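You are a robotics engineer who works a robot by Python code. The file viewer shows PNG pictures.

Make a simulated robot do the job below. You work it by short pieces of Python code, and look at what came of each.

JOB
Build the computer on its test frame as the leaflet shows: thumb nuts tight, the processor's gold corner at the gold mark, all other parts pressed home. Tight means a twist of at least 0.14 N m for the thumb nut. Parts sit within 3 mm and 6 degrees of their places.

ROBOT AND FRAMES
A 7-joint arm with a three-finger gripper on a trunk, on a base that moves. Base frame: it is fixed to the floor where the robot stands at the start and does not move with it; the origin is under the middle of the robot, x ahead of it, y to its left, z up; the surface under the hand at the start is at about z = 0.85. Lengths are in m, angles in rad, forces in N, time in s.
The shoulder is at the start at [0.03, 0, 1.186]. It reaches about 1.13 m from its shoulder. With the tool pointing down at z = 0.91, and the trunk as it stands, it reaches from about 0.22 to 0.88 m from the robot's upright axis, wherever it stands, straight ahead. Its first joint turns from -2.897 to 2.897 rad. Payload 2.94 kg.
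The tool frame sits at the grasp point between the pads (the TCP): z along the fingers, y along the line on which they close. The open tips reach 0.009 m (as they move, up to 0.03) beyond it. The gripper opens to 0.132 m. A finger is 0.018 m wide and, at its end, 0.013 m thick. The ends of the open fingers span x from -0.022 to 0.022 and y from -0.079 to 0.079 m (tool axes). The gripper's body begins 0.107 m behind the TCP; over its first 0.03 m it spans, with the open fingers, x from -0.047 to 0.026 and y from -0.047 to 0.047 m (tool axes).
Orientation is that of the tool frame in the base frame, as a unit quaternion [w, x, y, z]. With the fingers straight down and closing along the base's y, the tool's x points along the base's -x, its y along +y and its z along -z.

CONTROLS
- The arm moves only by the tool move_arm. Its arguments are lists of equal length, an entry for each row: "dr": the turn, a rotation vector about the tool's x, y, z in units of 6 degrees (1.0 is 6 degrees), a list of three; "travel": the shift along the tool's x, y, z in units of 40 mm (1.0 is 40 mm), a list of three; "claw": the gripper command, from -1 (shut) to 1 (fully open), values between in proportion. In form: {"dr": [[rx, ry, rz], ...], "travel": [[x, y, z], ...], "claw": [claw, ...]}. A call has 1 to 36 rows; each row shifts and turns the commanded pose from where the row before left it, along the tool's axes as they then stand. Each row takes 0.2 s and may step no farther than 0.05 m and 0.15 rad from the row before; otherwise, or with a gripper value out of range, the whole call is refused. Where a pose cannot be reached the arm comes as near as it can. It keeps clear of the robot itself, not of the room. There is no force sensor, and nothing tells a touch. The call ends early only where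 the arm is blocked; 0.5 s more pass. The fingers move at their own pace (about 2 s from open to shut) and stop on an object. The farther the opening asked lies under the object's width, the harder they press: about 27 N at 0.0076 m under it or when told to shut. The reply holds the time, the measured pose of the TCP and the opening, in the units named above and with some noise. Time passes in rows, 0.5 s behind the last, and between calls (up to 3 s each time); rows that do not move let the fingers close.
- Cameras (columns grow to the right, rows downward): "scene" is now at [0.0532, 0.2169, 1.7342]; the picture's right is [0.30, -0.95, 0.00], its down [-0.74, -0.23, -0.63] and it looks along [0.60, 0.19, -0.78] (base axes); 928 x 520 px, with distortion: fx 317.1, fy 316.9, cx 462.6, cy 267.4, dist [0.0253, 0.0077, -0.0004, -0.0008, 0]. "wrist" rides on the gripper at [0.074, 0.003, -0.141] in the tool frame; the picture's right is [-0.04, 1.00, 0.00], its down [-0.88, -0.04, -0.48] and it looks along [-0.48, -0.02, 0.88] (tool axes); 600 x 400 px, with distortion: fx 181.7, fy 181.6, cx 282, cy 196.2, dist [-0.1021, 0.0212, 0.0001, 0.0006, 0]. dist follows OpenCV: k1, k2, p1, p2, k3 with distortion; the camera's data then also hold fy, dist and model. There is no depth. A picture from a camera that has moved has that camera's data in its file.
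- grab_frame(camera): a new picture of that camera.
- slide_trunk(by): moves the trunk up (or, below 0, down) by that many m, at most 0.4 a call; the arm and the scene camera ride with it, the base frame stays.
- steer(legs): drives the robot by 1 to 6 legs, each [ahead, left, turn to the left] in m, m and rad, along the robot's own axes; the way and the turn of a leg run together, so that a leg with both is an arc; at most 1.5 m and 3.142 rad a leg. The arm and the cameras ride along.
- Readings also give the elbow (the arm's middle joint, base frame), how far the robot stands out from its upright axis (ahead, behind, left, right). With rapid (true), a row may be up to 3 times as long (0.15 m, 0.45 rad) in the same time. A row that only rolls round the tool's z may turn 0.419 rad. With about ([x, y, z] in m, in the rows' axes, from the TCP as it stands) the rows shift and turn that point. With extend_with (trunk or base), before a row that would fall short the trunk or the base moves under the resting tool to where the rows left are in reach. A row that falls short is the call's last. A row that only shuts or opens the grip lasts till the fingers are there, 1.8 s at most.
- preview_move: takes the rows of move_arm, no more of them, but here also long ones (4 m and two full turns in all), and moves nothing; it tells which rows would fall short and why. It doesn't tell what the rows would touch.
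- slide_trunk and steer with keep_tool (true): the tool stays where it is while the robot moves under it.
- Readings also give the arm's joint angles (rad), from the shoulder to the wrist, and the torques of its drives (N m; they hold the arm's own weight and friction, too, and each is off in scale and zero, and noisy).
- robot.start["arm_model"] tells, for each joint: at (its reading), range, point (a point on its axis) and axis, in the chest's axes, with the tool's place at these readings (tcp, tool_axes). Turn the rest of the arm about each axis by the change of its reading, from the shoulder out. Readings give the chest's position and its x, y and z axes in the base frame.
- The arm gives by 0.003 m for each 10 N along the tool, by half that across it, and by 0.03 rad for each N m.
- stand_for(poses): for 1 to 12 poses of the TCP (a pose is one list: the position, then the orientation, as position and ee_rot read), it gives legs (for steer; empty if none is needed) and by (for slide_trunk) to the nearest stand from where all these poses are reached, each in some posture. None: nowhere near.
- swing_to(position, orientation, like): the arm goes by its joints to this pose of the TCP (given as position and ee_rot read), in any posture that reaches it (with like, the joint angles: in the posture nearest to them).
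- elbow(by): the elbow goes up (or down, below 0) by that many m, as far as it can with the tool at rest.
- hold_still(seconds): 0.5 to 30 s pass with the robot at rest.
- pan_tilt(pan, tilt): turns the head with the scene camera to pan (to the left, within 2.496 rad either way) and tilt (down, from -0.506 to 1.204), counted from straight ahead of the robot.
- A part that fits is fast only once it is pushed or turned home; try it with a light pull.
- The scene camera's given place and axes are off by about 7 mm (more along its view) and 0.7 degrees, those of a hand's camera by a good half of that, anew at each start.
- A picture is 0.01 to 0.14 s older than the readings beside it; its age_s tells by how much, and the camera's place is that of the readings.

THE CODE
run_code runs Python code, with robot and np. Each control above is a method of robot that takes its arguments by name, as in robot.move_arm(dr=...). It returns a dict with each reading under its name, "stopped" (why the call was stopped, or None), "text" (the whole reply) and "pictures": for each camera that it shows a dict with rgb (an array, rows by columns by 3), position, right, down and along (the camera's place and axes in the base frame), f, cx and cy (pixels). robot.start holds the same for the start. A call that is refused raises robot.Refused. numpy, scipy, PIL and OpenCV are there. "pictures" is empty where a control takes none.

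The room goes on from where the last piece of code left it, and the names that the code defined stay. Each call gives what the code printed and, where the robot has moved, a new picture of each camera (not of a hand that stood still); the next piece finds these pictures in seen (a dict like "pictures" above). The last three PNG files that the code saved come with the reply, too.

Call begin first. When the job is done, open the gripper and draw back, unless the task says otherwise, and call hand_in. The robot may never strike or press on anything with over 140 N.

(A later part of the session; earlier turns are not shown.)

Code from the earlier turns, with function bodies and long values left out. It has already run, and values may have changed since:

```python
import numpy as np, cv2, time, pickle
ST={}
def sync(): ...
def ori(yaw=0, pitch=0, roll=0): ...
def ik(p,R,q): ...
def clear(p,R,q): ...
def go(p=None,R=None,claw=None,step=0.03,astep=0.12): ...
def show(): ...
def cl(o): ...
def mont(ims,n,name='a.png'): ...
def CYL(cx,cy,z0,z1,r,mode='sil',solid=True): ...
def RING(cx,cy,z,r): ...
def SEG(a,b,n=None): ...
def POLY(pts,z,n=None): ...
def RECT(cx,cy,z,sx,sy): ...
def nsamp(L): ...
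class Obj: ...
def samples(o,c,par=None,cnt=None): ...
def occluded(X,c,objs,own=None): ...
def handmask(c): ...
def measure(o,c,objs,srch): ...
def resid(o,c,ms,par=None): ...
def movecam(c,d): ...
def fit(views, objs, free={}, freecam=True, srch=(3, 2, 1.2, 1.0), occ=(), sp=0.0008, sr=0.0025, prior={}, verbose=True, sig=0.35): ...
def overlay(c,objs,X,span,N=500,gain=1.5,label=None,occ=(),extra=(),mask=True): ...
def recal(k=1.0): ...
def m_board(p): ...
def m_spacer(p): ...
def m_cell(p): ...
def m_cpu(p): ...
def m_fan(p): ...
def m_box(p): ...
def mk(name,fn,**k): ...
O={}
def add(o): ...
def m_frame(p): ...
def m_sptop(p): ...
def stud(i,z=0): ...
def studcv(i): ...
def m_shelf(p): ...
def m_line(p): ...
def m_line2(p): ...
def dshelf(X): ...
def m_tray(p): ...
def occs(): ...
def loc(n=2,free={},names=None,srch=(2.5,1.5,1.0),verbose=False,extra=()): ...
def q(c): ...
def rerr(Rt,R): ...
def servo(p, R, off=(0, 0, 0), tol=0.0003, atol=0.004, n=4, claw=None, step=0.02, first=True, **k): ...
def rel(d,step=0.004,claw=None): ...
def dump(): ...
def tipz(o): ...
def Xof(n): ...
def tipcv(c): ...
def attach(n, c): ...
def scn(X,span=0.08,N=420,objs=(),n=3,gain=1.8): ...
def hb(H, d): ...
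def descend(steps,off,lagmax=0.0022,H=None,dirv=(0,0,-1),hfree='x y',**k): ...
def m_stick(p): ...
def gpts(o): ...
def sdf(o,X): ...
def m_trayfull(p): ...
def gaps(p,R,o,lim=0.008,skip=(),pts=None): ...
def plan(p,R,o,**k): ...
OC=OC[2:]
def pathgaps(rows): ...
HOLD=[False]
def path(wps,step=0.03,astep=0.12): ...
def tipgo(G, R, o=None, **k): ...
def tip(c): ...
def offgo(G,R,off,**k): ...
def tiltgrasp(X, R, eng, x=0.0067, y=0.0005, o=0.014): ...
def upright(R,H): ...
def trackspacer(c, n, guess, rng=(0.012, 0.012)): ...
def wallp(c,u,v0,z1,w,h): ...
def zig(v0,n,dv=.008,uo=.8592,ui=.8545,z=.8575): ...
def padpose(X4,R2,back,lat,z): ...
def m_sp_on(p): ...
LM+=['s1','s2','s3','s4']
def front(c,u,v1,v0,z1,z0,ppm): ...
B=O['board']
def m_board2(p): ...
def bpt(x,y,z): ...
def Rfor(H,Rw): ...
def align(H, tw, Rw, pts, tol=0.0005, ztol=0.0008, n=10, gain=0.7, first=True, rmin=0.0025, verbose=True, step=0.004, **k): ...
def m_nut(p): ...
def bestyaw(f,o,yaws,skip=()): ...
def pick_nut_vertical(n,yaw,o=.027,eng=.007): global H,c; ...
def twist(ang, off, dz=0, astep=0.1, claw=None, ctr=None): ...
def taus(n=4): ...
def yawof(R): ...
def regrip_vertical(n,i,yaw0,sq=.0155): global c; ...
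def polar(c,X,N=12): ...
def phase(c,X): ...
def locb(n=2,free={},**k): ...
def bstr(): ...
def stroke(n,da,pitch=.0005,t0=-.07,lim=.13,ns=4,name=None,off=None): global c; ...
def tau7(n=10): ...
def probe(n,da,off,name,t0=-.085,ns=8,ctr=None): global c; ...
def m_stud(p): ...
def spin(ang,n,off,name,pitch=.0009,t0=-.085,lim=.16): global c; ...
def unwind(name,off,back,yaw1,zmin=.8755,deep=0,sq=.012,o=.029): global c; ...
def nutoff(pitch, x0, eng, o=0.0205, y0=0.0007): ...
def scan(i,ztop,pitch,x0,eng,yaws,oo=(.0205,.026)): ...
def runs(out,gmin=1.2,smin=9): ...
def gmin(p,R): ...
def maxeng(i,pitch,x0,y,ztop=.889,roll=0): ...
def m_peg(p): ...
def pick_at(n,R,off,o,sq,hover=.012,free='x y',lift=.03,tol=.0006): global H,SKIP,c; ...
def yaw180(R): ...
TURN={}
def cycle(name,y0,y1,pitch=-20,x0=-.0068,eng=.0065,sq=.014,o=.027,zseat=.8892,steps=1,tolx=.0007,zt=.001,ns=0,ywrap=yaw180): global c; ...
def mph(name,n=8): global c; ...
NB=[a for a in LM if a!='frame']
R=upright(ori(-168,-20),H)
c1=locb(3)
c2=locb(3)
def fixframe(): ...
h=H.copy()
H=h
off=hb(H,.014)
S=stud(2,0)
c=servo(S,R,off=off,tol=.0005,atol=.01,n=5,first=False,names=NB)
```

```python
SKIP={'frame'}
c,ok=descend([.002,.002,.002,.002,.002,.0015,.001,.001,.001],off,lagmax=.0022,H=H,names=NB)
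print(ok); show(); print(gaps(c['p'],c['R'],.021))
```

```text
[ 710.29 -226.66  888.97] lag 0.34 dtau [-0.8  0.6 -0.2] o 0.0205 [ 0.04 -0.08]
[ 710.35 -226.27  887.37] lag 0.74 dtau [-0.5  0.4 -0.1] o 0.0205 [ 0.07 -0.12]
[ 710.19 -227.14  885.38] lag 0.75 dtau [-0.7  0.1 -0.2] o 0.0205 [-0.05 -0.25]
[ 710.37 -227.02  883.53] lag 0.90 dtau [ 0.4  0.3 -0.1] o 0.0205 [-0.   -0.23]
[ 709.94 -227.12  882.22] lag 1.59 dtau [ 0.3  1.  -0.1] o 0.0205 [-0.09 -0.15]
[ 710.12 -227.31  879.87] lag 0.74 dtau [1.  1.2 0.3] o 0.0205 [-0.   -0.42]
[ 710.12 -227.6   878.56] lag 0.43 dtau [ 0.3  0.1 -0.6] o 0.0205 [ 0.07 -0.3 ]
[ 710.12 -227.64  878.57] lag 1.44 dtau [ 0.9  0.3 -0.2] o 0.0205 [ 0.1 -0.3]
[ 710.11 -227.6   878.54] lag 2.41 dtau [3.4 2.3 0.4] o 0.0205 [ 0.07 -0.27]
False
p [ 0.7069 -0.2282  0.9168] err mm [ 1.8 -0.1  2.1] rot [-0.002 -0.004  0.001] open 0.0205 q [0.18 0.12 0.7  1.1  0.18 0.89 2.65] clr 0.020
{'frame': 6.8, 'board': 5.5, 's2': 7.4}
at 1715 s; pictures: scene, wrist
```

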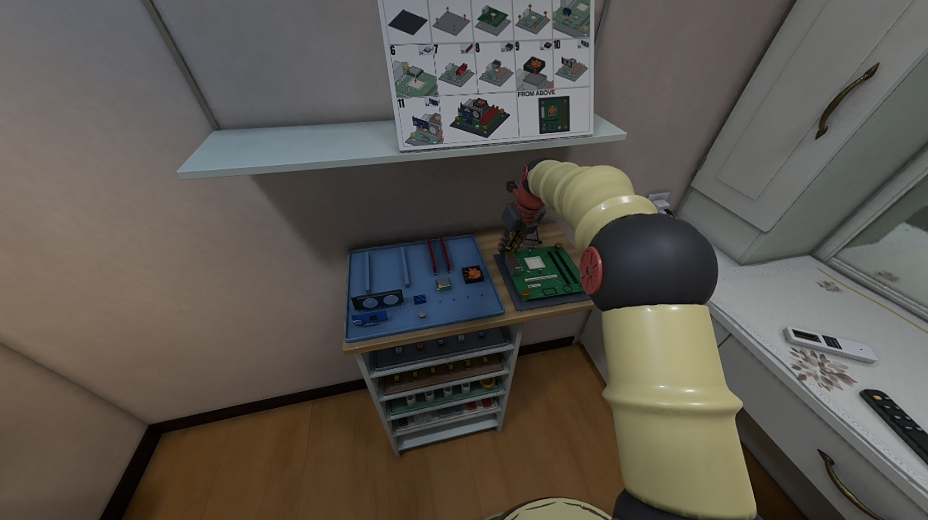

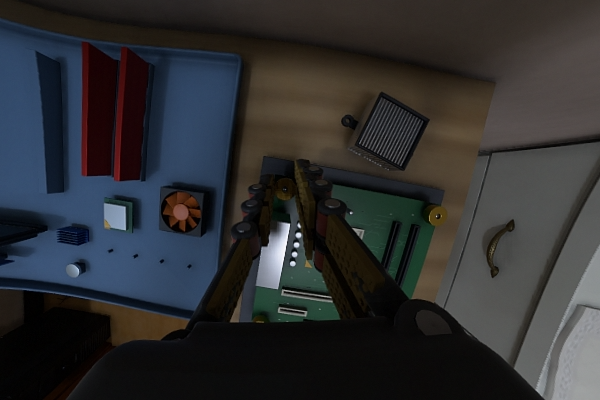

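```python
rel([0,0,.001]); SKIP={'frame','nA'}
NA=O['nA']; NA.par.update(x=.7101,y=-.2276,z=.8925,on=1,r=.0106)
twist(-11,hb(H,.004),astep=.07); c=locb(3); print((c['p']+c['R']@off)*1000,yawof(c['R'])); show(); TURN['nA']=11
for zt in (.8925,.8892):
  for p_ in (-20,-21,-22):
    X=Xof('nA').copy(); X[2]=zt
    print(zt,p_,' '.join('%d:%.1f/%d'%(y,gmin(X-ori(y,p_)@nutoff(p_,-.0068,.0065),ori(y,p_)),1000*clear(X-ori(y,p_)@nutoff(p_,-.0068,.0065),ori(y,p_),ik(X-ori(y,p_)@nutoff(p_,-.0068,.0065),ori(y,p_),ST['q']))) for y in (-138,-142,-146,-150,-160,-170,-175,-180)))
```

```text
[ 709.9689 -227.2937  878.4067] -178.95824411731937
p [ 0.7069 -0.2276  0.9168] err mm [ 1.6 -0.2  1.1] rot [-0.004 -0.001  0.001] open 0.0205 q [0.16 0.11 0.7  1.12 0.08 0.86 2.92] clr 0.021
0.8925 -20 -138:1.0/3 -142:2.7/6 -146:4.4/8 -150:5.2/11 -160:5.2/16 -170:5.2/19 -175:4.3/20 -180:2.7/20
0.8925 -21 -138:0.6/6 -142:2.3/10 -146:4.0/13 -150:4.9/15 -160:4.9/21 -170:4.9/24 -175:3.8/25 -180:2.1/25
0.8925 -22 -138:0.2/10 -142:1.9/14 -146:3.6/17 -150:4.7/20 -160:4.7/26 -170:4.7/30 -175:3.4/30 -180:1.5/31
0.8892 -20 -138:0.9/5 -142:1.8/8 -146:1.9/11 -150:1.9/13 -160:1.9/18 -170:1.9/21 -175:1.9/22 -180:1.7/22
0.8892 -21 -138:0.5/9 -142:1.4/12 -146:1.6/15 -150:1.6/17 -160:1.6/23 -170:1.6/26 -175:1.6/27 -180:1.0/27
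0.8892 -22 -138:0.2/13 -142:1.0/16 -146:1.4/19 -150:1.4/22 -160:1.4/28 -170:1.4/31 -175:1.4/32 -180:0.5/32
at 1716 s; pictures: scene, wrist
```

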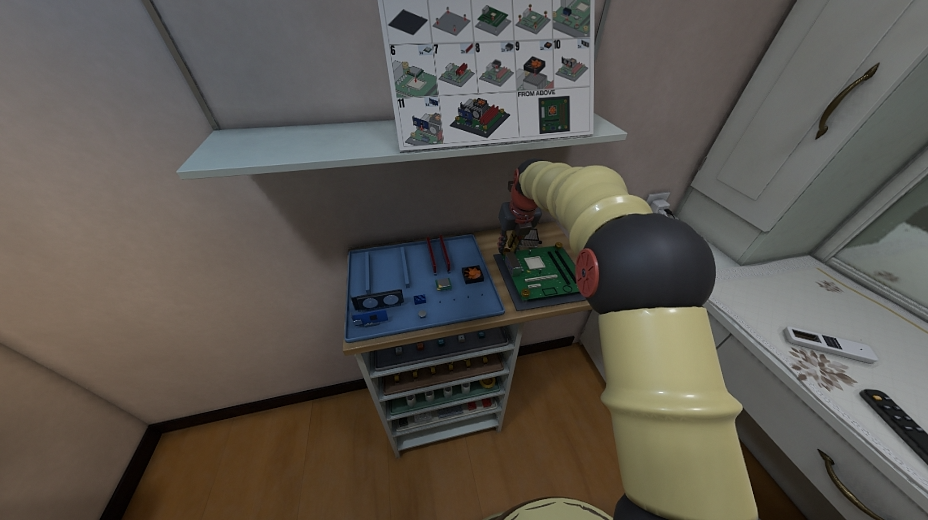

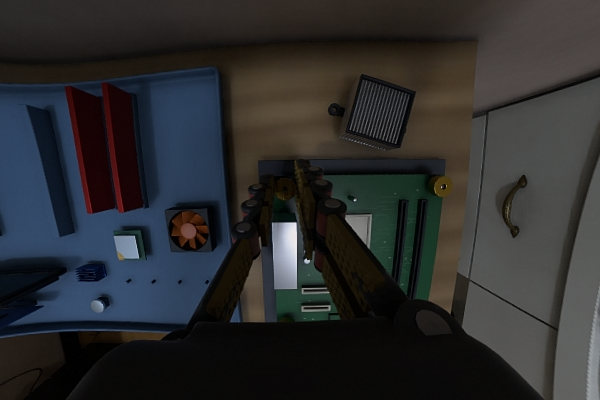

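```python
rel([0,0,.0005]); go(claw=cl(.027)); HOLD[0]=False
offgo(Xof('nA'),ori(-177,-21),nutoff(-21,-.0068,.0065),step=.004)
for k in range(10): cycle('nA',-144,-178,pitch=-21,sq=.013,o=.0265)
show()
mont([overlay(c,[B,NA],Xof('nA'),.08,N=500,extra=tipcv(c),gain=2.2)],1)
```

```text
Traceback (most recent call last):
  File "code156", line 3, in <module>
    for k in range(10): cycle('nA',-144,-178,pitch=-21,sq=.013,o=.0265)
                        ~~~~~^^^^^^^^^^^^^^^^^^^^^^^^^^^^^^^^^^^^^^^^^^
RuntimeError: shelf clearance 0.008 at row 4 [ 0.708  -0.2295  0.9184]
at 1718 s; pictures: scene, wrist
```

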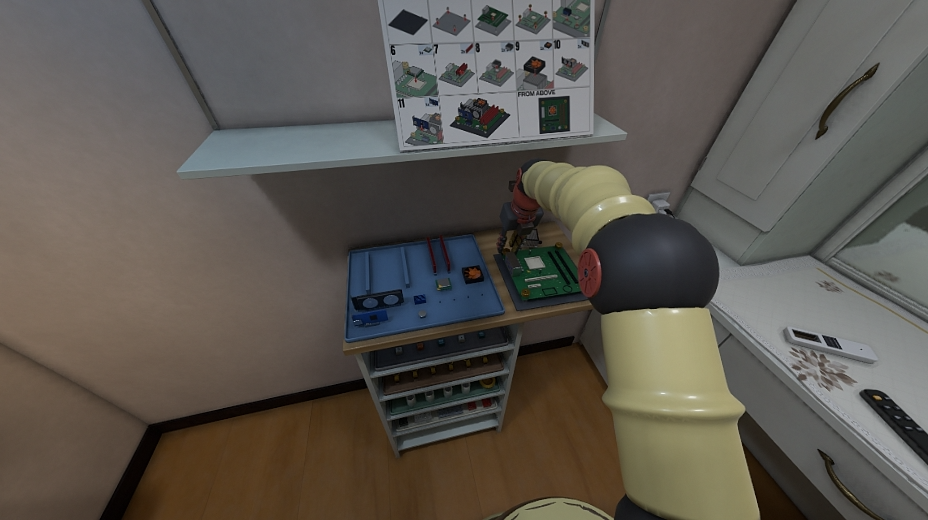

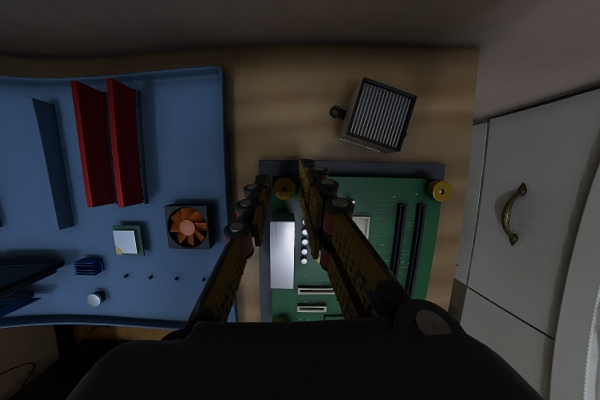

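```python
c=servo(Xof('nA'),ori(-176,-22),off=nutoff(-22,-.0068,.0065),tol=.001,n=2,step=.004,names=NB,atol=.008)
for k in range(10): cycle('nA',-144,-177,pitch=-22,sq=.013,o=.0265)
show()
mont([overlay(c,[B,NA],Xof('nA'),.08,N=500,extra=tipcv(c),gain=2.2)],1)
```

```text
servo [3.01 1.03 0.19] [ 5.5  3.6 -3.3] sd [0.08 0.08 0.08]
  servo [-0.43 -0.4   0.34] [ 5.2  1.4 -2.1] sd [0.08 0.07 0.08]
nA it1 e[-0.5 -0.5 -0.4] ph 22(0.09) ih 16 | y -177 t [-0.] o 20.7 ph 10(0.07) ih 7 d[-0.7  0.3  1.2] B 626.9 -309.2 -0.26 tot 44
nA it1 e[0.5 0.1 0.6] ph 13(0.13) ih 7 | y -177 t [-0.1] o 21.7 ph 8(0.12) ih 5 d[0.3 0.2 0.3] B 626.8 -309.0 -0.19 tot 77
nA it1 e[0.3 0.6 0.5] ph 9(0.09) ih 3 | y -177 t [-0.06] o 21.9 ph 3(0.08) ih 0 d[0.3 0.2 0.5] B 626.6 -309.2 -0.13 tot 110
nA it2 e[-0.  -0.1  0.1] ph 6(0.12) ih 1 | y -177 t [0.06] o 20.3 ph 9(0.13) ih 6 d[ 0.2  0.5 -0.3] B 626.8 -309.2 -0.18 tot 143
nA it1 e[0.2 0.4 0.4] ph 7(0.12) ih 1 | y -177 t [0.03] o 20.4 ph 27(0.08) ih 24 d[-0.2  0.2 -0.9] B 626.9 -309.0 -0.25 tot 176
nA it2 e[-0.6  0.2  0.3] ph 26(0.10) ih 20 | y -177 t [0.06] o 21.6 ph 25(0.10) ih 22 d[0.2 0.3 0.4] B 626.9 -309.1 -0.17 tot 209
nA it1 e[ 0.2 -0.2  0.5] ph 23(0.13) ih 17 | y -177 t [0.06] o 21.9 ph 21(0.15) ih 18 d[0.8 0.3 0.5] B 626.9 -309.1 -0.16 tot 242
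nA it2 e[-0.2  0.1 -0.7] ph 22(0.05) ih 16 | y -177 t [-0.15] o 20.6 ph 25(0.04) ih 22 d[-0.9  0.4  0.8] B 626.8 -308.8 -0.25 tot 275
nA it1 e[ 0.2 -0.7  0.1] ph 23(0.10) ih 17 | y -177 t [0.03] o 21.0 ph 18(0.06) ih 15 d[-0.   0.4  0.5] B 626.9 -309.0 -0.20 tot 308
nA it0 e[ 0.4 -0.1  0.1] ph 14(0.11) ih 8 | y -177 t [-0.03] o 21.5 ph 6(0.09) ih 3 d[-0.5  0.3  0.7] B 626.7 -309.3 -0.24 tot 341
p [ 0.7065 -0.2278  0.918 ] err mm [ 1.6 -0.9  3.5] rot [-0.007 -0.007 -0.002] open 0.0215 q [0.16 0.09 0.69 1.17 0.11 0.8  2.86] clr 0.031
at 1777 s; pictures: scene, wrist, a.png
```

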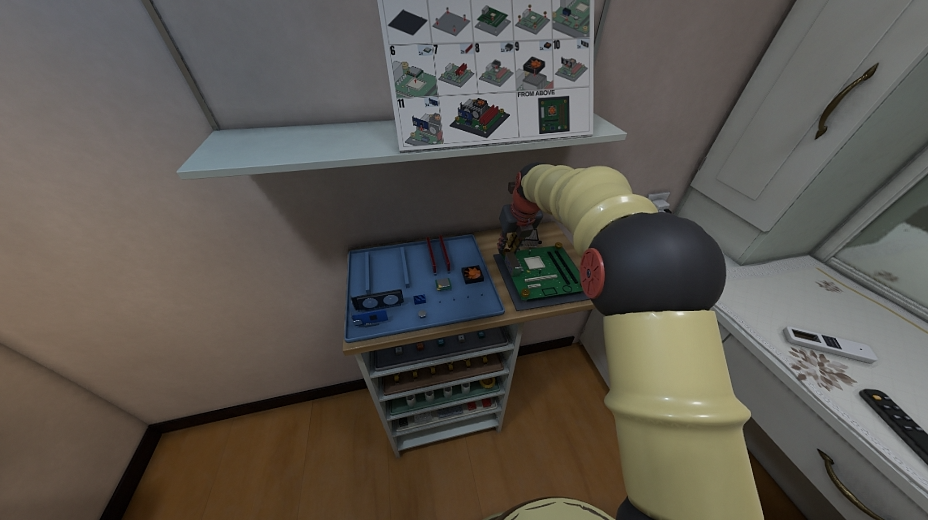

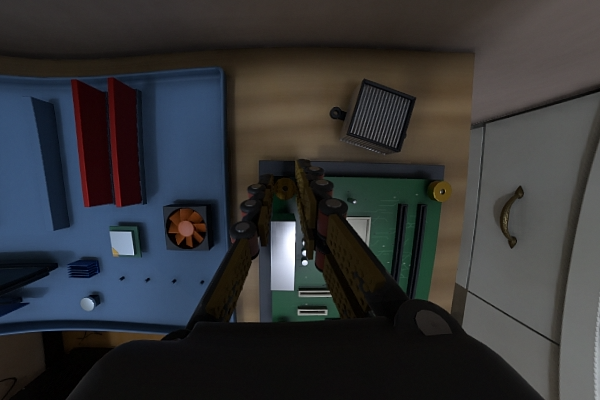

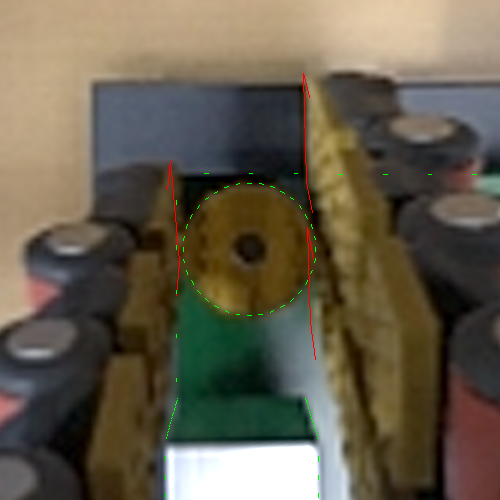

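```python
for k in range(12): cycle('nA',-144,-177,pitch=-22,sq=.013,o=.0265)
show()
```

```text
nA it0 e[-0.5 -0.2 -0.5] ph 10(0.09) ih 4 | y -177 t [-0.08] o 21.8 ph 9(0.04) ih 6 d[-0.7  0.3  0.2] B 626.9 -309.1 -0.19 tot 374
nA it2 e[ 0.1 -0.5 -0.4] ph 6(0.15) ih 1 | y -177 t [-0.] o 20.6 ph 13(0.07) ih 10 d[-0.7  0.3  0.4] B 626.7 -309.2 -0.19 tot 407
nA it0 e[-0.2 -0.4  0.6] ph 11(0.12) ih 4 | y -177 t [-0.06] o 20.4 ph 26(0.10) ih 23 d[0.4 0.3 0.3] B 626.8 -309.1 -0.23 tot 440
nA it1 e[-0.   0.3  0.7] ph 29(0.12) ih 23 | y -177 t [0.04] o 21.5 ph 23(0.06) ih 21 d[0.4 0.3 0.3] B 626.8 -309.2 -0.18 tot 473
nA it0 e[0.3 0.2 0.7] ph 21(0.12) ih 15 | y -177 t [-0.09] o 22.0 ph 21(0.12) ih 18 d[ 0.3  0.4 -0.6] B 626.8 -308.9 -0.21 tot 506
nA it3 e[ 0.  -0.1  0.3] ph 18(0.15) ih 13 | y -177 t [0.08] o 20.4 ph 21(0.11) ih 18 d[-0.6  0.3  0.3] B 626.7 -309.1 -0.19 tot 539
nA it1 e[-0.6  0.3  0.4] ph 23(0.11) ih 17 | y -177 t [0.03] o 21.5 ph 22(0.13) ih 19 d[-0.1  0.3  0.1] B 626.8 -309.1 -0.21 tot 572
nA it1 e[-0.2 -0.4 -0.6] ph 17(0.13) ih 12 | y -177 t [-0.06] o 22.1 ph 15(0.12) ih 12 d[-1.   0.3  0.8] B 626.6 -309.0 -0.23 tot 605
nA it1 e[ 0.5  0.  -0.7] ph 15(0.14) ih 9 | y -177 t [0.04] o 20.6 ph 20(0.07) ih 17 d[0.5 0.4 0.8] B 626.8 -309.2 -0.21 tot 638
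nA it0 e[-0.2  0.1  0.5] ph 25(0.08) ih 19 | y -177 t [0.04] o 20.7 ph 15(0.11) ih 12 d[-0.4  0.2  0.7] B 626.7 -309.3 -0.20 tot 671
nA it0 e[-0.5 -0.4 -0.8] ph 13(0.12) ih 7 | y -177 t [0.08] o 21.7 ph 12(0.01) ih 9 d[-0.2  0.2  1.7] B 626.8 -308.9 -0.17 tot 704
nA it0 e[ 0.3  0.1 -0.9] ph 8(0.12) ih 3 | y -177 t [-0.02] o 22.3 ph 5(0.10) ih 2 d[-0.7  0.3  2. ] B 626.8 -309.1 -0.16 tot 737
p [ 0.7047 -0.2286  0.9173] err mm [ 0.6 -0.5  1.2] rot [ 0.001 -0.    -0.002] open 0.0223 q [0.17 0.11 0.66 1.2  0.12 0.79 2.86] clr 0.032
at 1849 s; pictures: scene, wrist
```

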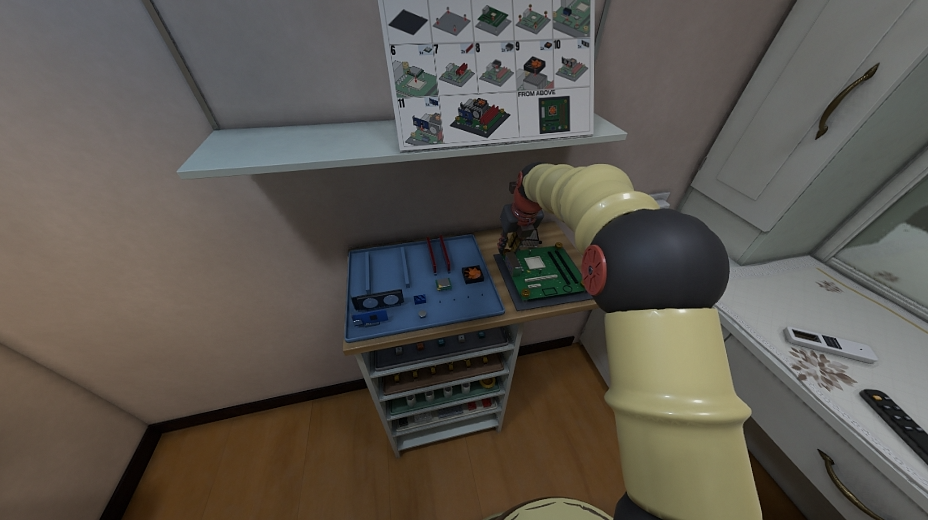

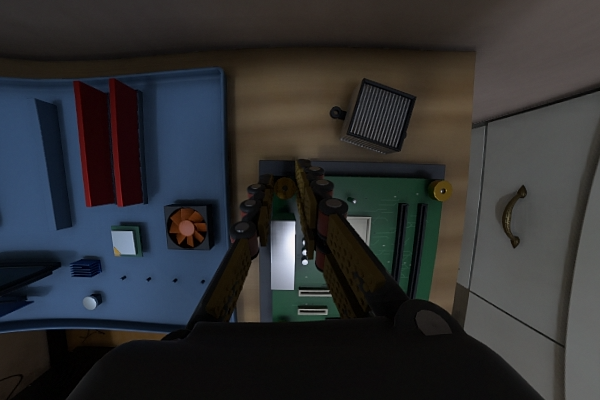

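```python
for k in range(12): cycle('nA',-145,-177,pitch=-21.3,sq=.013,o=.0265)
show(); print(NA)
```

```text
nA it1 e[-0.4 -0.3  0.8] ph 7(0.13) ih 2 | y -177 t [-0.03] o 20.2 ph 11(0.09) ih 8 d[ 0.   0.6 -0.2] B 626.8 -309.1 -0.19 tot 769
nA it1 e[-0.2  0.   0.7] ph 7(0.14) ih 3 | y -177 t [0.04] o 21.3 ph 3(0.14) ih 0 d[-0.1  0.2 -0. ] B 626.8 -309.0 -0.20 tot 801
nA it0 e[0.5 0.2 0.2] ph 7(0.12) ih 2 | y -177 t [0.08] o 22.0 ph 28(0.05) ih 25 d[ 0.6  0.3 -0.1] B 626.9 -308.9 -0.21 tot 833
nA it0 e[-0.3 -0.3  0.4] ph 3(0.12) ih 28 | y -177 t [-0.03] o 20.3 ph 9(0.05) ih 6 d[1.  0.3 0.1] B 626.8 -309.3 -0.21 tot 865
nA it2 e[ 0.2 -0.6 -0.1] ph 10(0.13) ih 4 | y -177 t [0.04] o 21.1 ph 2(0.11) ih 29 d[-0.4  0.3  0.7] B 626.8 -309.0 -0.13 tot 897
nA it1 e[ 0.2 -0.1  0.6] ph 6(0.11) ih 2 | y -177 t [-0.12] o 22.1 ph 3(0.10) ih 1 d[-0.2  0.3  0.4] B 626.7 -309.1 -0.19 tot 929
nA it0 e[ 0.1 -0.3 -0.6] ph 5(0.09) ih 30 | y -177 t [-0.] o 20.5 ph 13(0.06) ih 10 d[0.2 0.3 0.7] B 626.8 -309.2 -0.22 tot 961
nA it0 e[-0.  -0.3 -0.7] ph 9(0.18) ih 4 | y -177 t [0.05] o 21.5 ph 4(0.13) ih 1 d[-0.6  0.4  1.4] B 626.7 -309.1 -0.18 tot 993
nA it3 e[-0.3 -0.1  0.2] ph 2(0.07) ih 27 | y -177 t [0.06] o 22.0 ph 28(0.07) ih 25 d[0.1 0.3 0.5] B 626.7 -309.1 -0.16 tot 1025
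nA it2 e[-0.2 -0.3 -0.6] ph 5(0.14) ih 30 | y -177 t [-0.15] o 20.6 ph 6(0.07) ih 3 d[-0.6  0.3 -0. ] B 626.9 -309.1 -0.30 tot 1057
nA it1 e[ 0.5  0.4 -0.6] ph 8(0.12) ih 3 | y -177 t [-0.02] o 20.6 ph 29(0.12) ih 26 d[-0.5  0.3  0.3] B 626.8 -309.2 -0.19 tot 1089
nA it1 e[0.3 0.4 0. ] ph 27(0.11) ih 22 | y -177 t [-0.14] o 21.6 ph 23(0.11) ih 20 d[ 0.5  0.3 -0.3] B 626.8 -308.8 -0.26 tot 1121
p [ 0.706  -0.2279  0.9128] err mm [ 1.  -1.1 -0.1] rot [-0.001  0.003 -0.008] open 0.0216 q [0.16 0.13 0.63 1.2  0.11 0.82 2.87] clr 0.027
nA x=709.86 y=-226.91 z=890.03 rx=0.00d ry=0.00d rz=0.00d h=9.30 r=10.60 rh=2.72 on=1000.00
at 1915 s; pictures: scene, wrist
```

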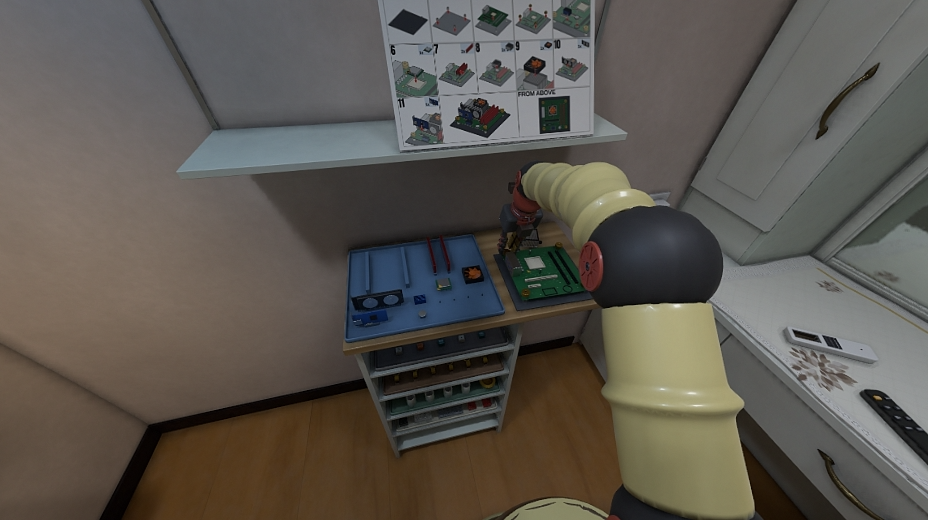

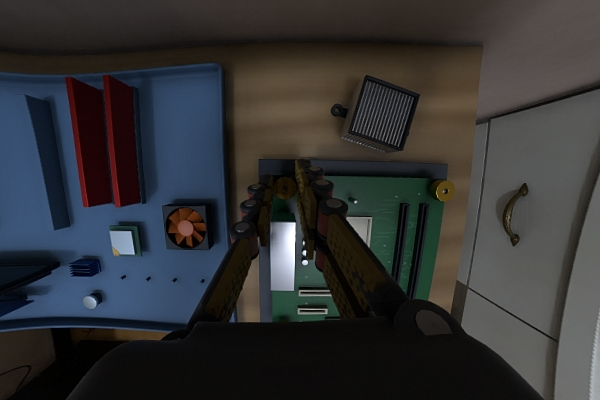

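```python
for k in range(11): cycle('nA',-145,-177,pitch=-21,sq=.012,o=.0265,ns=2,zseat=.8894)
show(); print(NA)
```

```text
nA it0 e[-0.6 -0.1 -0.8] ph 25(0.11) ih 19 | y -177 t [0.03 0.03 0.03] o 22.2 ph 21(0.13) ih 18 d[-0.7  0.3  0.6] B 626.8 -309.0 -0.21 tot 1153
nA it1 e[ 0.5 -0.2  0.7] ph 22(0.09) ih 18 | y -177 t [0.04 0.04 0.05] o 20.5 ph 20(0.07) ih 18 d[0.1 0.5 0.3] B 626.9 -309.0 -0.23 tot 1185
nA it0 e[ 0.1  0.  -0.3] ph 26(0.06) ih 21 | y -177 t [ 0.15 -0.04  0.02] o 21.1 ph 21(0.15) ih 18 d[0.1 0.3 0. ] B 626.8 -309.0 -0.21 tot 1217
nA it1 e[0.5 0.  0.3] ph 17(0.12) ih 12 | y -177 t [-0.18 -0.02  0.11] o 22.2 ph 18(0.12) ih 15 d[ 1.1  0.2 -0.4] B 626.8 -309.0 -0.12 tot 1249
nA it2 e[ 0.2 -0.7 -1. ] ph 14(0.09) ih 9 | y -177 t [-0.02 -0.1  -0.06] o 20.3 ph 24(0.06) ih 21 d[0.6 0.4 1.5] B 626.8 -308.9 -0.18 tot 1281
nA it0 e[ 0.1 -0.3 -0.6] ph 18(0.07) ih 13 | y -177 t [-0.12  0.01  0.03] o 21.1 ph 20(0.06) ih 17 d[-0.7  0.3  1.3] B 626.8 -309.1 -0.10 tot 1313
nA it1 e[-0.2 -0.3 -0.6] ph 17(0.06) ih 12 | y -177 t [ 0.06 -0.   -0.08] o 22.2 ph 19(0.10) ih 16 d[-0.5  0.3  0.9] B 626.9 -309.1 -0.18 tot 1345
nA it1 e[ 0.1 -0.7 -0. ] ph 16(0.12) ih 11 | y -177 t [0.08 0.01 0.06] o 20.3 ph 24(0.12) ih 21 d[-0.7  0.2  0.6] B 626.8 -309.1 -0.26 tot 1377
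nA it1 e[ 0.3  0.2 -0.6] ph 21(0.12) ih 16 | y -177 t [-0.02  0.02  0.01] o 21.4 ph 19(0.10) ih 15 d[-0.3  0.3  1. ] B 626.8 -309.0 -0.16 tot 1409
nA it1 e[0.5 0.3 0. ] ph 17(0.16) ih 12 | y -177 t [-0.02 -0.03 -0.04] o 22.0 ph 20(0.10) ih 17 d[ 0.6  0.4 -0.3] B 626.9 -308.9 -0.23 tot 1441
nA it3 e[-0.9 -0.7  0.3] ph 19(0.11) ih 14 | y -177 t [-0.04 -0.    0.02] o 20.3 ph 26(0.06) ih 23 d[-0.9  0.2  0.1] B 626.8 -309.2 -0.27 tot 1473
p [ 0.7066 -0.2275  0.9137] err mm [-1.2 -1.8  0.3] rot [-0.005 -0.005  0.003] open 0.0203 q [0.16 0.14 0.61 1.21 0.1  0.81 2.87] clr 0.027
nA x=709.96 y=-226.85 z=889.39 rx=0.00d ry=0.00d rz=0.00d h=9.30 r=10.60 rh=2.72 on=1000.00
at 1984 s; pictures: scene, wrist
```

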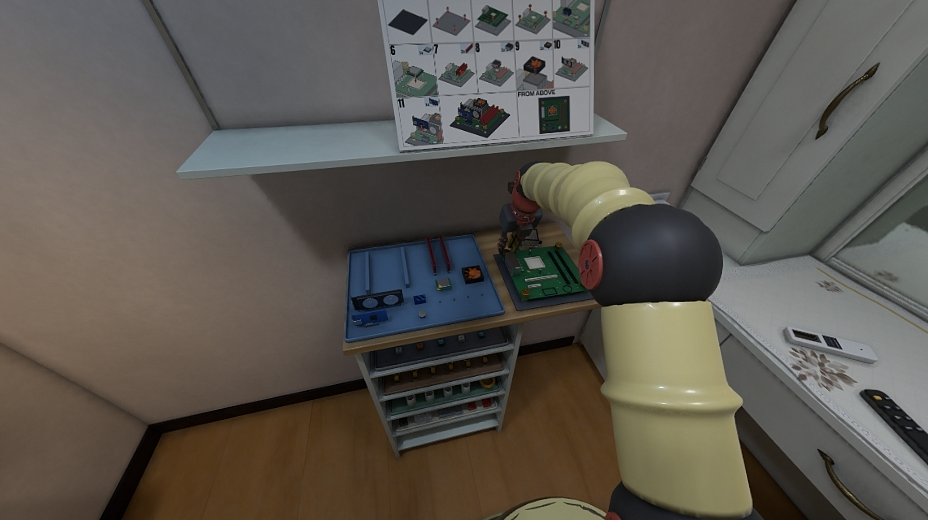

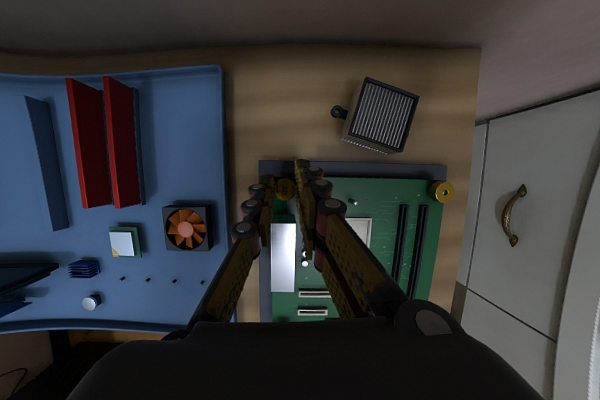

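```python
for k in range(3): cycle('nA',-147,-177,pitch=-20,sq=0,o=.026,eng=.007,x0=-.0072,ns=2,steps=3,zseat=.8893)
show()
```

```text
nA it1 e[-0.4 -0.4 -0.3] ph 22(0.19) ih 19 | y -157 t [-0.02  0.12  0.11] o 21.5 ph 12(0.04) ih 19 d[ 0.   0.3 -0.2]
       y -167 t [ 0.06 -0.    0.01] o 21.5 ph 8(0.12) ih 25 d[ 0.3  0.3 -0.3]
       y -177 t [0.12 0.12 0.1 ] o 21.5 ph 23(0.11) ih 20 d[0.  0.4 0. ]
       B 626.8 -309.1 -0.20 tot 1503
nA it2 e[-0.3  0.3 -0.4] ph 23(0.07) ih 20 | y -157 t [-0.04  0.06 -0.02] o 21.1 ph 25(0.13) ih 1 d[-1.7  0.2 -0.5]
       y -167 t [-0.    0.2   0.04] o 20.5 ph 18(0.10) ih 5 d[-1.1  0.5 -0.5]
       y -177 t [0.08 0.06 0.03] o 20.5 ph 13(0.06) ih 10 d[-1.3  0.4 -0.3]
       B 626.8 -308.9 -0.31 tot 1533
nA it1 e[-0.1 -0.2  0.4] ph 10(0.07) ih 6 | y -157 t [ 0.1   0.04 -0.02] o 21.7 ph 25(0.10) ih 2 d[-0.4  0.3  0.4]
       y -167 t [ 0.1   0.15 -0.02] o 21.7 ph 17(0.21) ih 4 d[-0.2  0.3  0.2]
       y -177 t [ 0.12  0.11 -0.04] o 21.7 ph 11(0.12) ih 7 d[-0.4  0.3  0.3]
       B 627.0 -309.0 -0.25 tot 1563
p [ 0.7067 -0.228   0.9129] err mm [ 0.2 -1.9  0.4] rot [-0.002 -0.     0.009] open 0.0217 q [0.16 0.15 0.61 1.21 0.11 0.82 2.85] clr 0.026
at 2011 s; pictures: scene, wrist
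```

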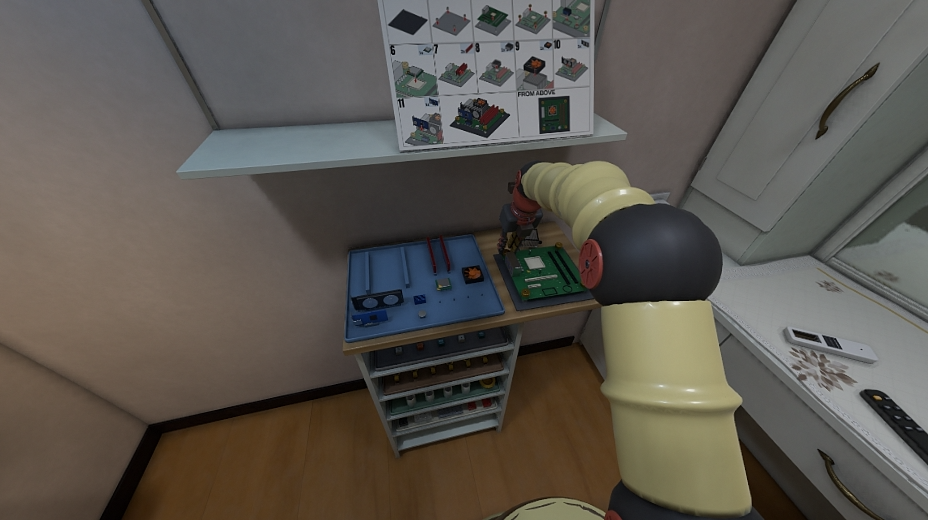

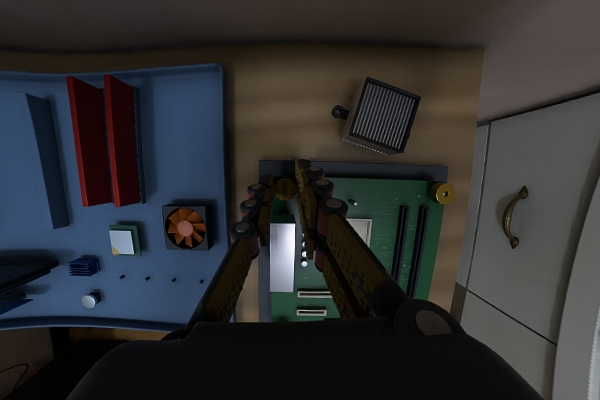

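```python
T=cycle('nA',-156,-180,pitch=-19.5,sq=0,o=.026,eng=.0075,x0=-.0072,ns=2,steps=5,zseat=.8893,tolx=.0006,zt=.0006)
show()
for p_ in (-20.5,-21.5):
  for y in (-137,-140,-143):
    X=Xof('nA'); R_=ori(y,p_); print(p_,y,[round(gmin(X-R_@nutoff(p_,x0,.007),R_),1) for x0 in (-.006,-.007,-.008)], round(1000*clear(X-R_@nutoff(p_,-.007,.007),R_,ik(X-R_@nutoff(p_,-.007,.007),R_,ST['q']))))
```

```text
nA it2 e[ 0.4 -0.2  0.4] ph 1(0.15) ih 7 | y -161 t [0.08 0.12 0.2 ] o 20.6 ph 11(0.04) ih 22 d[ 0.  -0.1 -0.4]
       y -165 t [0.16 0.1  0.12] o 20.6 ph 7(0.07) ih 23 d[-0.   0.4 -0.5]
       y -170 t [0.18 0.14 0.1 ] o 20.6 ph 29(0.07) ih 20 d[-0.2  0.4 -0.5]
       y -175 t [0.14 0.18 0.08] o 20.6 ph 26(0.12) ih 21 d[-0.4  0.4 -0.4]
       y -180 t [ 0.12  0.08 -0.06] o 20.6 ph 25(0.09) ih 25 d[-0.4  0.4 -0.4]
       B 626.7 -309.1 -0.21 tot 1587
p [ 0.7079 -0.2272  0.9122] err mm [ 1.1 -1.4  0.8] rot [-0.001  0.002  0.008] open 0.0206 q [0.15 0.18 0.58 1.2  0.08 0.85 2.94] clr 0.018
-20.5 -137 [np.float64(-0.3), np.float64(0.4), np.float64(1.1)] 7
-20.5 -140 [np.float64(0.3), np.float64(1.0), np.float64(1.8)] 9
-20.5 -143 [np.float64(1.1), np.float64(1.4), np.float64(1.8)] 11
-21.5 -137 [np.float64(-0.6), np.float64(0.1), np.float64(0.8)] 11
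-21.5 -140 [np.float64(-0.0), np.float64(0.7), np.float64(1.4)] 13
-21.5 -143 [np.float64(0.8), np.float64(1.2), np.float64(1.5)] 15
at 2024 s; pictures: scene, wrist
```

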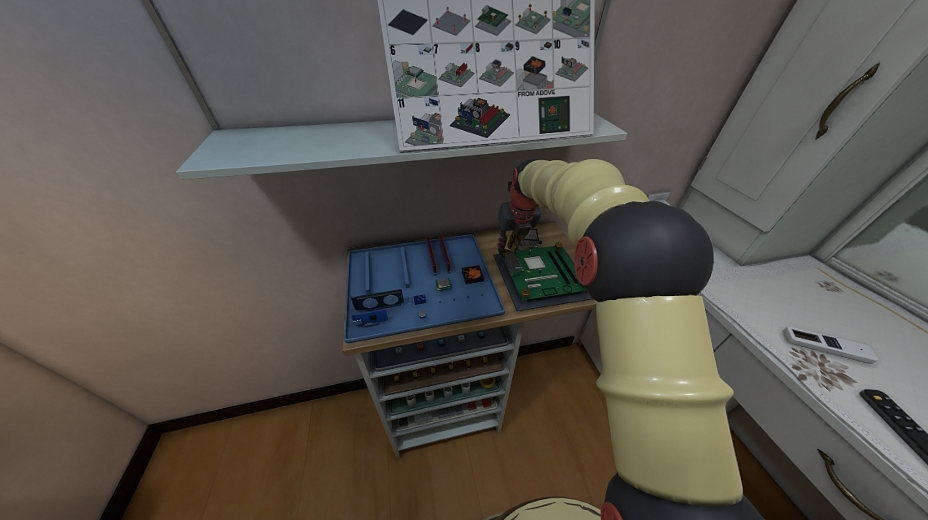

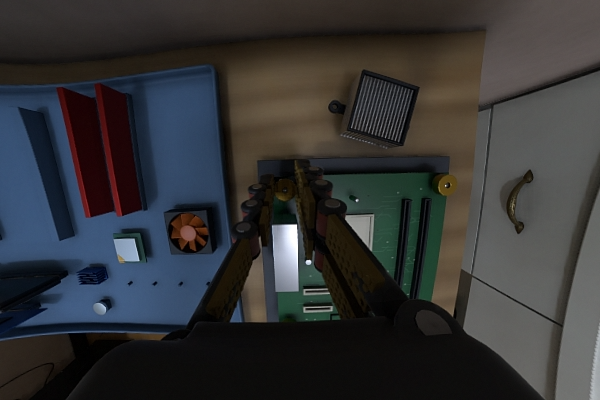

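```python
go(claw=cl(.0255)); HOLD[0]=False
offgo(Xof('nA'),ori(-172,-21.3),nutoff(-21.3,-.0076,.007),step=.004,astep=.07); print(mph('nA'))
T=cycle('nA',-140,-170,pitch=-21.3,sq=0,o=.0255,eng=.007,x0=-.0076,ns=2,steps=6,zseat=.8893,tolx=.0006,zt=.0006)
go(claw=cl(.027)); HOLD[0]=False; print(mph('nA')); show()
```

```text
(np.float64(22.5), np.float64(0.09))
nA it1 e[-0.1 -0.1  0.5] ph 15(0.03) ih 5 | y -145 t [0.11 0.11 0.12] o 20.8 ph 25(0.07) ih 20 d[-0.   0.1 -0.7]
       y -150 t [0.05 0.08 0.12] o 20.8 ph 17(0.09) ih 17 d[-0.1  0.2 -0.7]
       y -155 t [0.18 0.03 0.12] o 20.8 ph 10(0.02) ih 15 d[-0.1  0.2 -0.5]
       y -160 t [0.06 0.05 0.12] o 20.8 ph 9(0.08) ih 19 d[ 0.2  0.  -0.6]
       y -165 t [0.24 0.12 0.11] o 20.8 ph 19(0.06) ih 4 d[ 0.1  0.3 -0.6]
       y -170 t [0.15 0.12 0.08] o 20.8 ph 17(0.04) ih 7 d[ 0.1  0.3 -0.5]
       B 627.0 -308.7 -0.21 tot 1617
(np.float64(21.8), np.float64(0.14))
p [ 0.7086 -0.227   0.913 ] err mm [ 1.1  0.8 -0.7] rot [-0.003 -0.002  0.004] open 0.0268 q [0.18 0.17 0.58 1.22 0.17 0.83 2.68] clr 0.025
at 2038 s; pictures: scene, wrist
```

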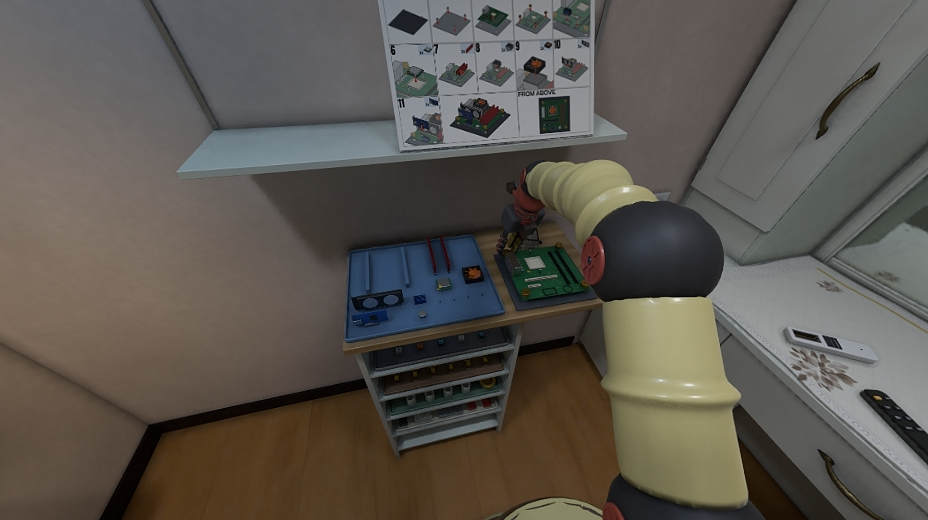

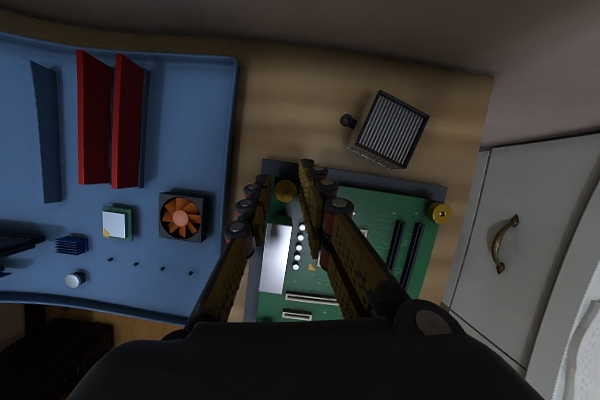

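```python
T=cycle('nA',-164,-180,pitch=-20,sq=0,o=.0255,eng=.0075,x0=-.0074,ns=2,steps=4,zseat=.8893,tolx=.0006,zt=.0006)
go(claw=cl(.0255)); HOLD[0]=False
offgo(Xof('nA'),ori(-172,-21.3),nutoff(-21.3,-.0076,.007),step=.004,astep=.07); print(mph('nA'))
T=cycle('nA',-140,-162,pitch=-21.3,sq=0,o=.0255,eng=.0073,x0=-.0076,ns=2,steps=5,zseat=.8893,tolx=.0006,zt=.0006)
go(claw=cl(.027)); HOLD[0]=False; print(mph('nA')); show()
```

```text
nA it1 e[ 0.3 -0.1 -0. ] ph 21(0.04) ih 5 | y -168 t [0.28 0.26 0.16] o 20.4 ph 15(0.09) ih 3 d[ 0.1  0.3 -0.8]
       y -172 t [0.18 0.06 0.12] o 20.4 ph 16(0.08) ih 8 d[-0.2  0.3 -0.6]
       y -176 t [0.2  0.2  0.08] o 20.4 ph 13(0.11) ih 9 d[-0.2  0.3 -0.5]
       y -180 t [0.28 0.12 0.12] o 20.4 ph 6(0.12) ih 6 d[-0.3  0.3 -0.4]
       B 626.9 -309.1 -0.20 tot 1633
(np.float64(9.6), np.float64(0.11))
nA it1 e[-0.  -0.4  0.6] ph 13(0.12) ih 3 | y -144 t [0.26 0.1  0.01] o 21.2 ph 10(0.06) ih 4 d[-0.3  0.2 -0.8]
       y -149 t [0.2  0.03 0.06] o 21.7 ph 8(0.12) ih 6 d[-1.   0.3 -0.6]
       y -153 t [0.2  0.12 0.08] o 21.7 ph 9(0.03) ih 12 d[-1.1  0.2 -0.5]
       y -158 t [0.15 0.08 0.16] o 21.8 ph 8(0.05) ih 15 d[-1.4  0.3 -0.9]
       y -162 t [0.05 0.11 0.05] o 21.8 ph 6(0.07) ih 18 d[-1.   0.3 -0.6]
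       B 626.9 -308.7 -0.16 tot 1655
(np.float64(3.0), np.float64(0.15))
p [ 0.7077 -0.2269  0.9121] err mm [ 0.1  2.1 -0.9] rot [ 0.002 -0.004  0.001] open 0.0264 q [0.2  0.16 0.61 1.18 0.24 0.86 2.49] clr 0.025
at 2062 s; pictures: scene, wrist
```

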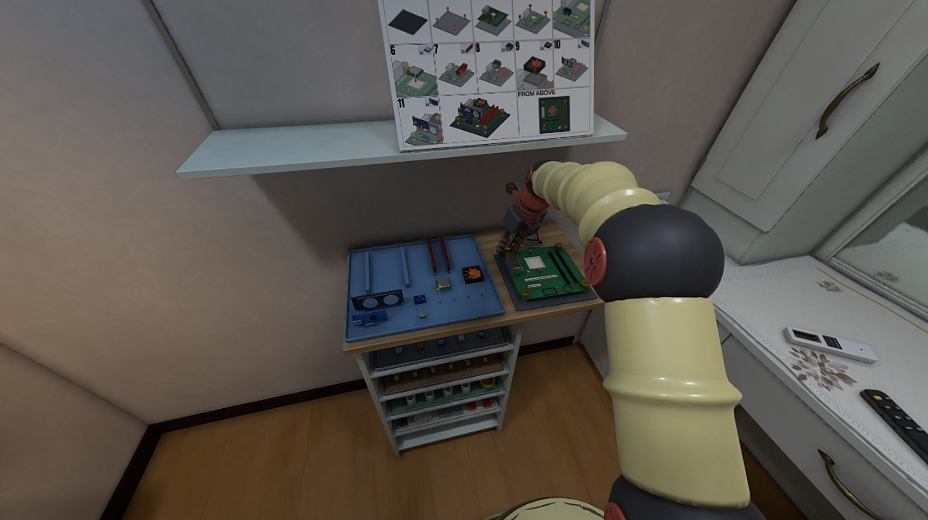

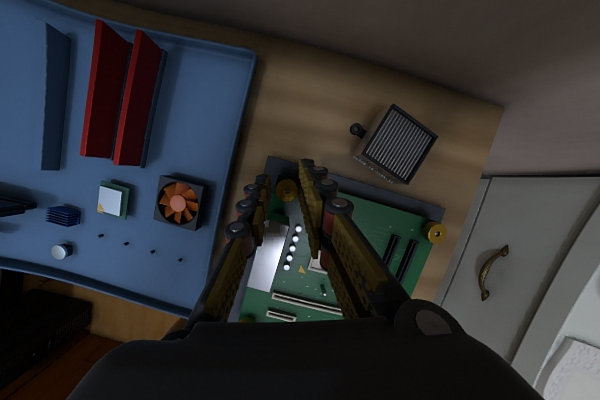

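```python
T=cycle('nA',-140,-156,pitch=-21.3,sq=0,o=.0255,eng=.0075,x0=-.0076,ns=1,steps=4,zseat=.8893,tolx=.0006,zt=.0006)
go(claw=cl(.027)); HOLD[0]=False; twist(-8,nutoff(-21.3,-.0076,.0075)); print(mph('nA')); show()
```

```text
nA it2 e[-0.2 -0.1  0.4] ph 4(0.07) ih 24 | y -144 t [0.14 0.15] o 20.2 ph 3(0.04) ih 27 d[-0.6  0.2 -0.2]
       y -148 t [0.22 0.3 ] o 20.2 ph 26(0.04) ih 23 d[-0.7  0.2  0.1]
       y -152 t [0.28 0.16] o 20.9 ph 22(0.10) ih 24 d[-0.7  0.2  0.4]
       y -156 t [0.11 0.08] o 20.9 ph 18(0.11) ih 24 d[-0.5  0.2  0.2]
       B 626.8 -308.8 -0.14 tot 1671
(np.float64(21.4), np.float64(0.1))
p [ 0.7071 -0.229   0.9136] err mm [-0.2  0.7  0.2] rot [ 0.001 -0.002  0.003] open 0.0268 q [0.2  0.17 0.6  1.19 0.23 0.86 2.53] clr 0.025
at 2071 s; pictures: scene, wrist
```

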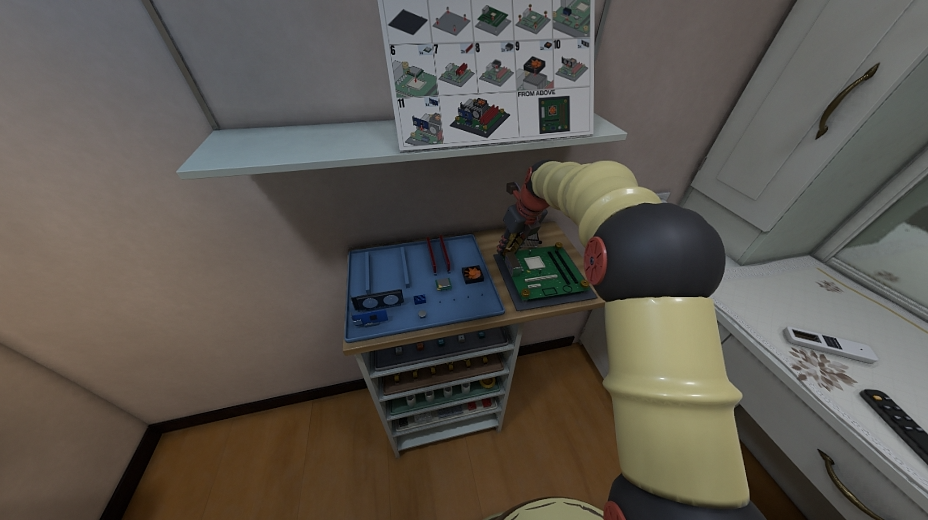

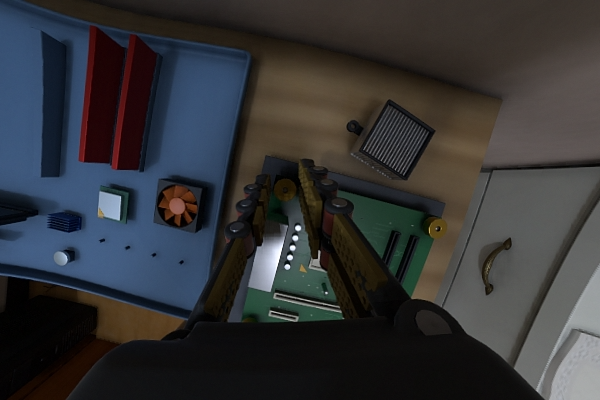

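```python
SKIP={'nA','frame'}; rel([0,0,.012]); sync(); ST['bp']=np.zeros(3); ST['ba']=np.zeros(3); SKIP=set()
go(ST['cp']+[0,.045,.002],step=.008); go(ST['cp']+[-.05,.005,.02],step=.015)
LM.append('nA'); NB=[a for a in LM if a!='frame']; dump()
go([.58,-.18,.975],ori(-120,-10)); go([.55,-.225,.955],ori(0,0),astep=.14)
c=locb(3,free={'nC':'x y'},verbose=True); ST['bp']=ST['cp']-c['p']; ST['ba']=rerr(ST['cR'],c['R']); fixframe()
X=Xof('nC'); X[2]=.8892
print([(y,round(gmin(X-ori(y)@nutoff(0,-.0068,.0098),ori(y)),1)) for y in range(-150,141,10)]); show()
```

```text
Traceback (most recent call last):
  File "code166", line 2, in <module>
    go(ST['cp']+[0,.045,.002],step=.008); go(ST['cp']+[-.05,.005,.02],step=.015)
    ~~^^^^^^^^^^^^^^^^^^^^^^^^^^^^^^^^^^
RuntimeError: finger collision on path {'nA': -0.8, 'frame': 1.5, 's2': 1.8}
at 2072 s; pictures: scene, wrist
```

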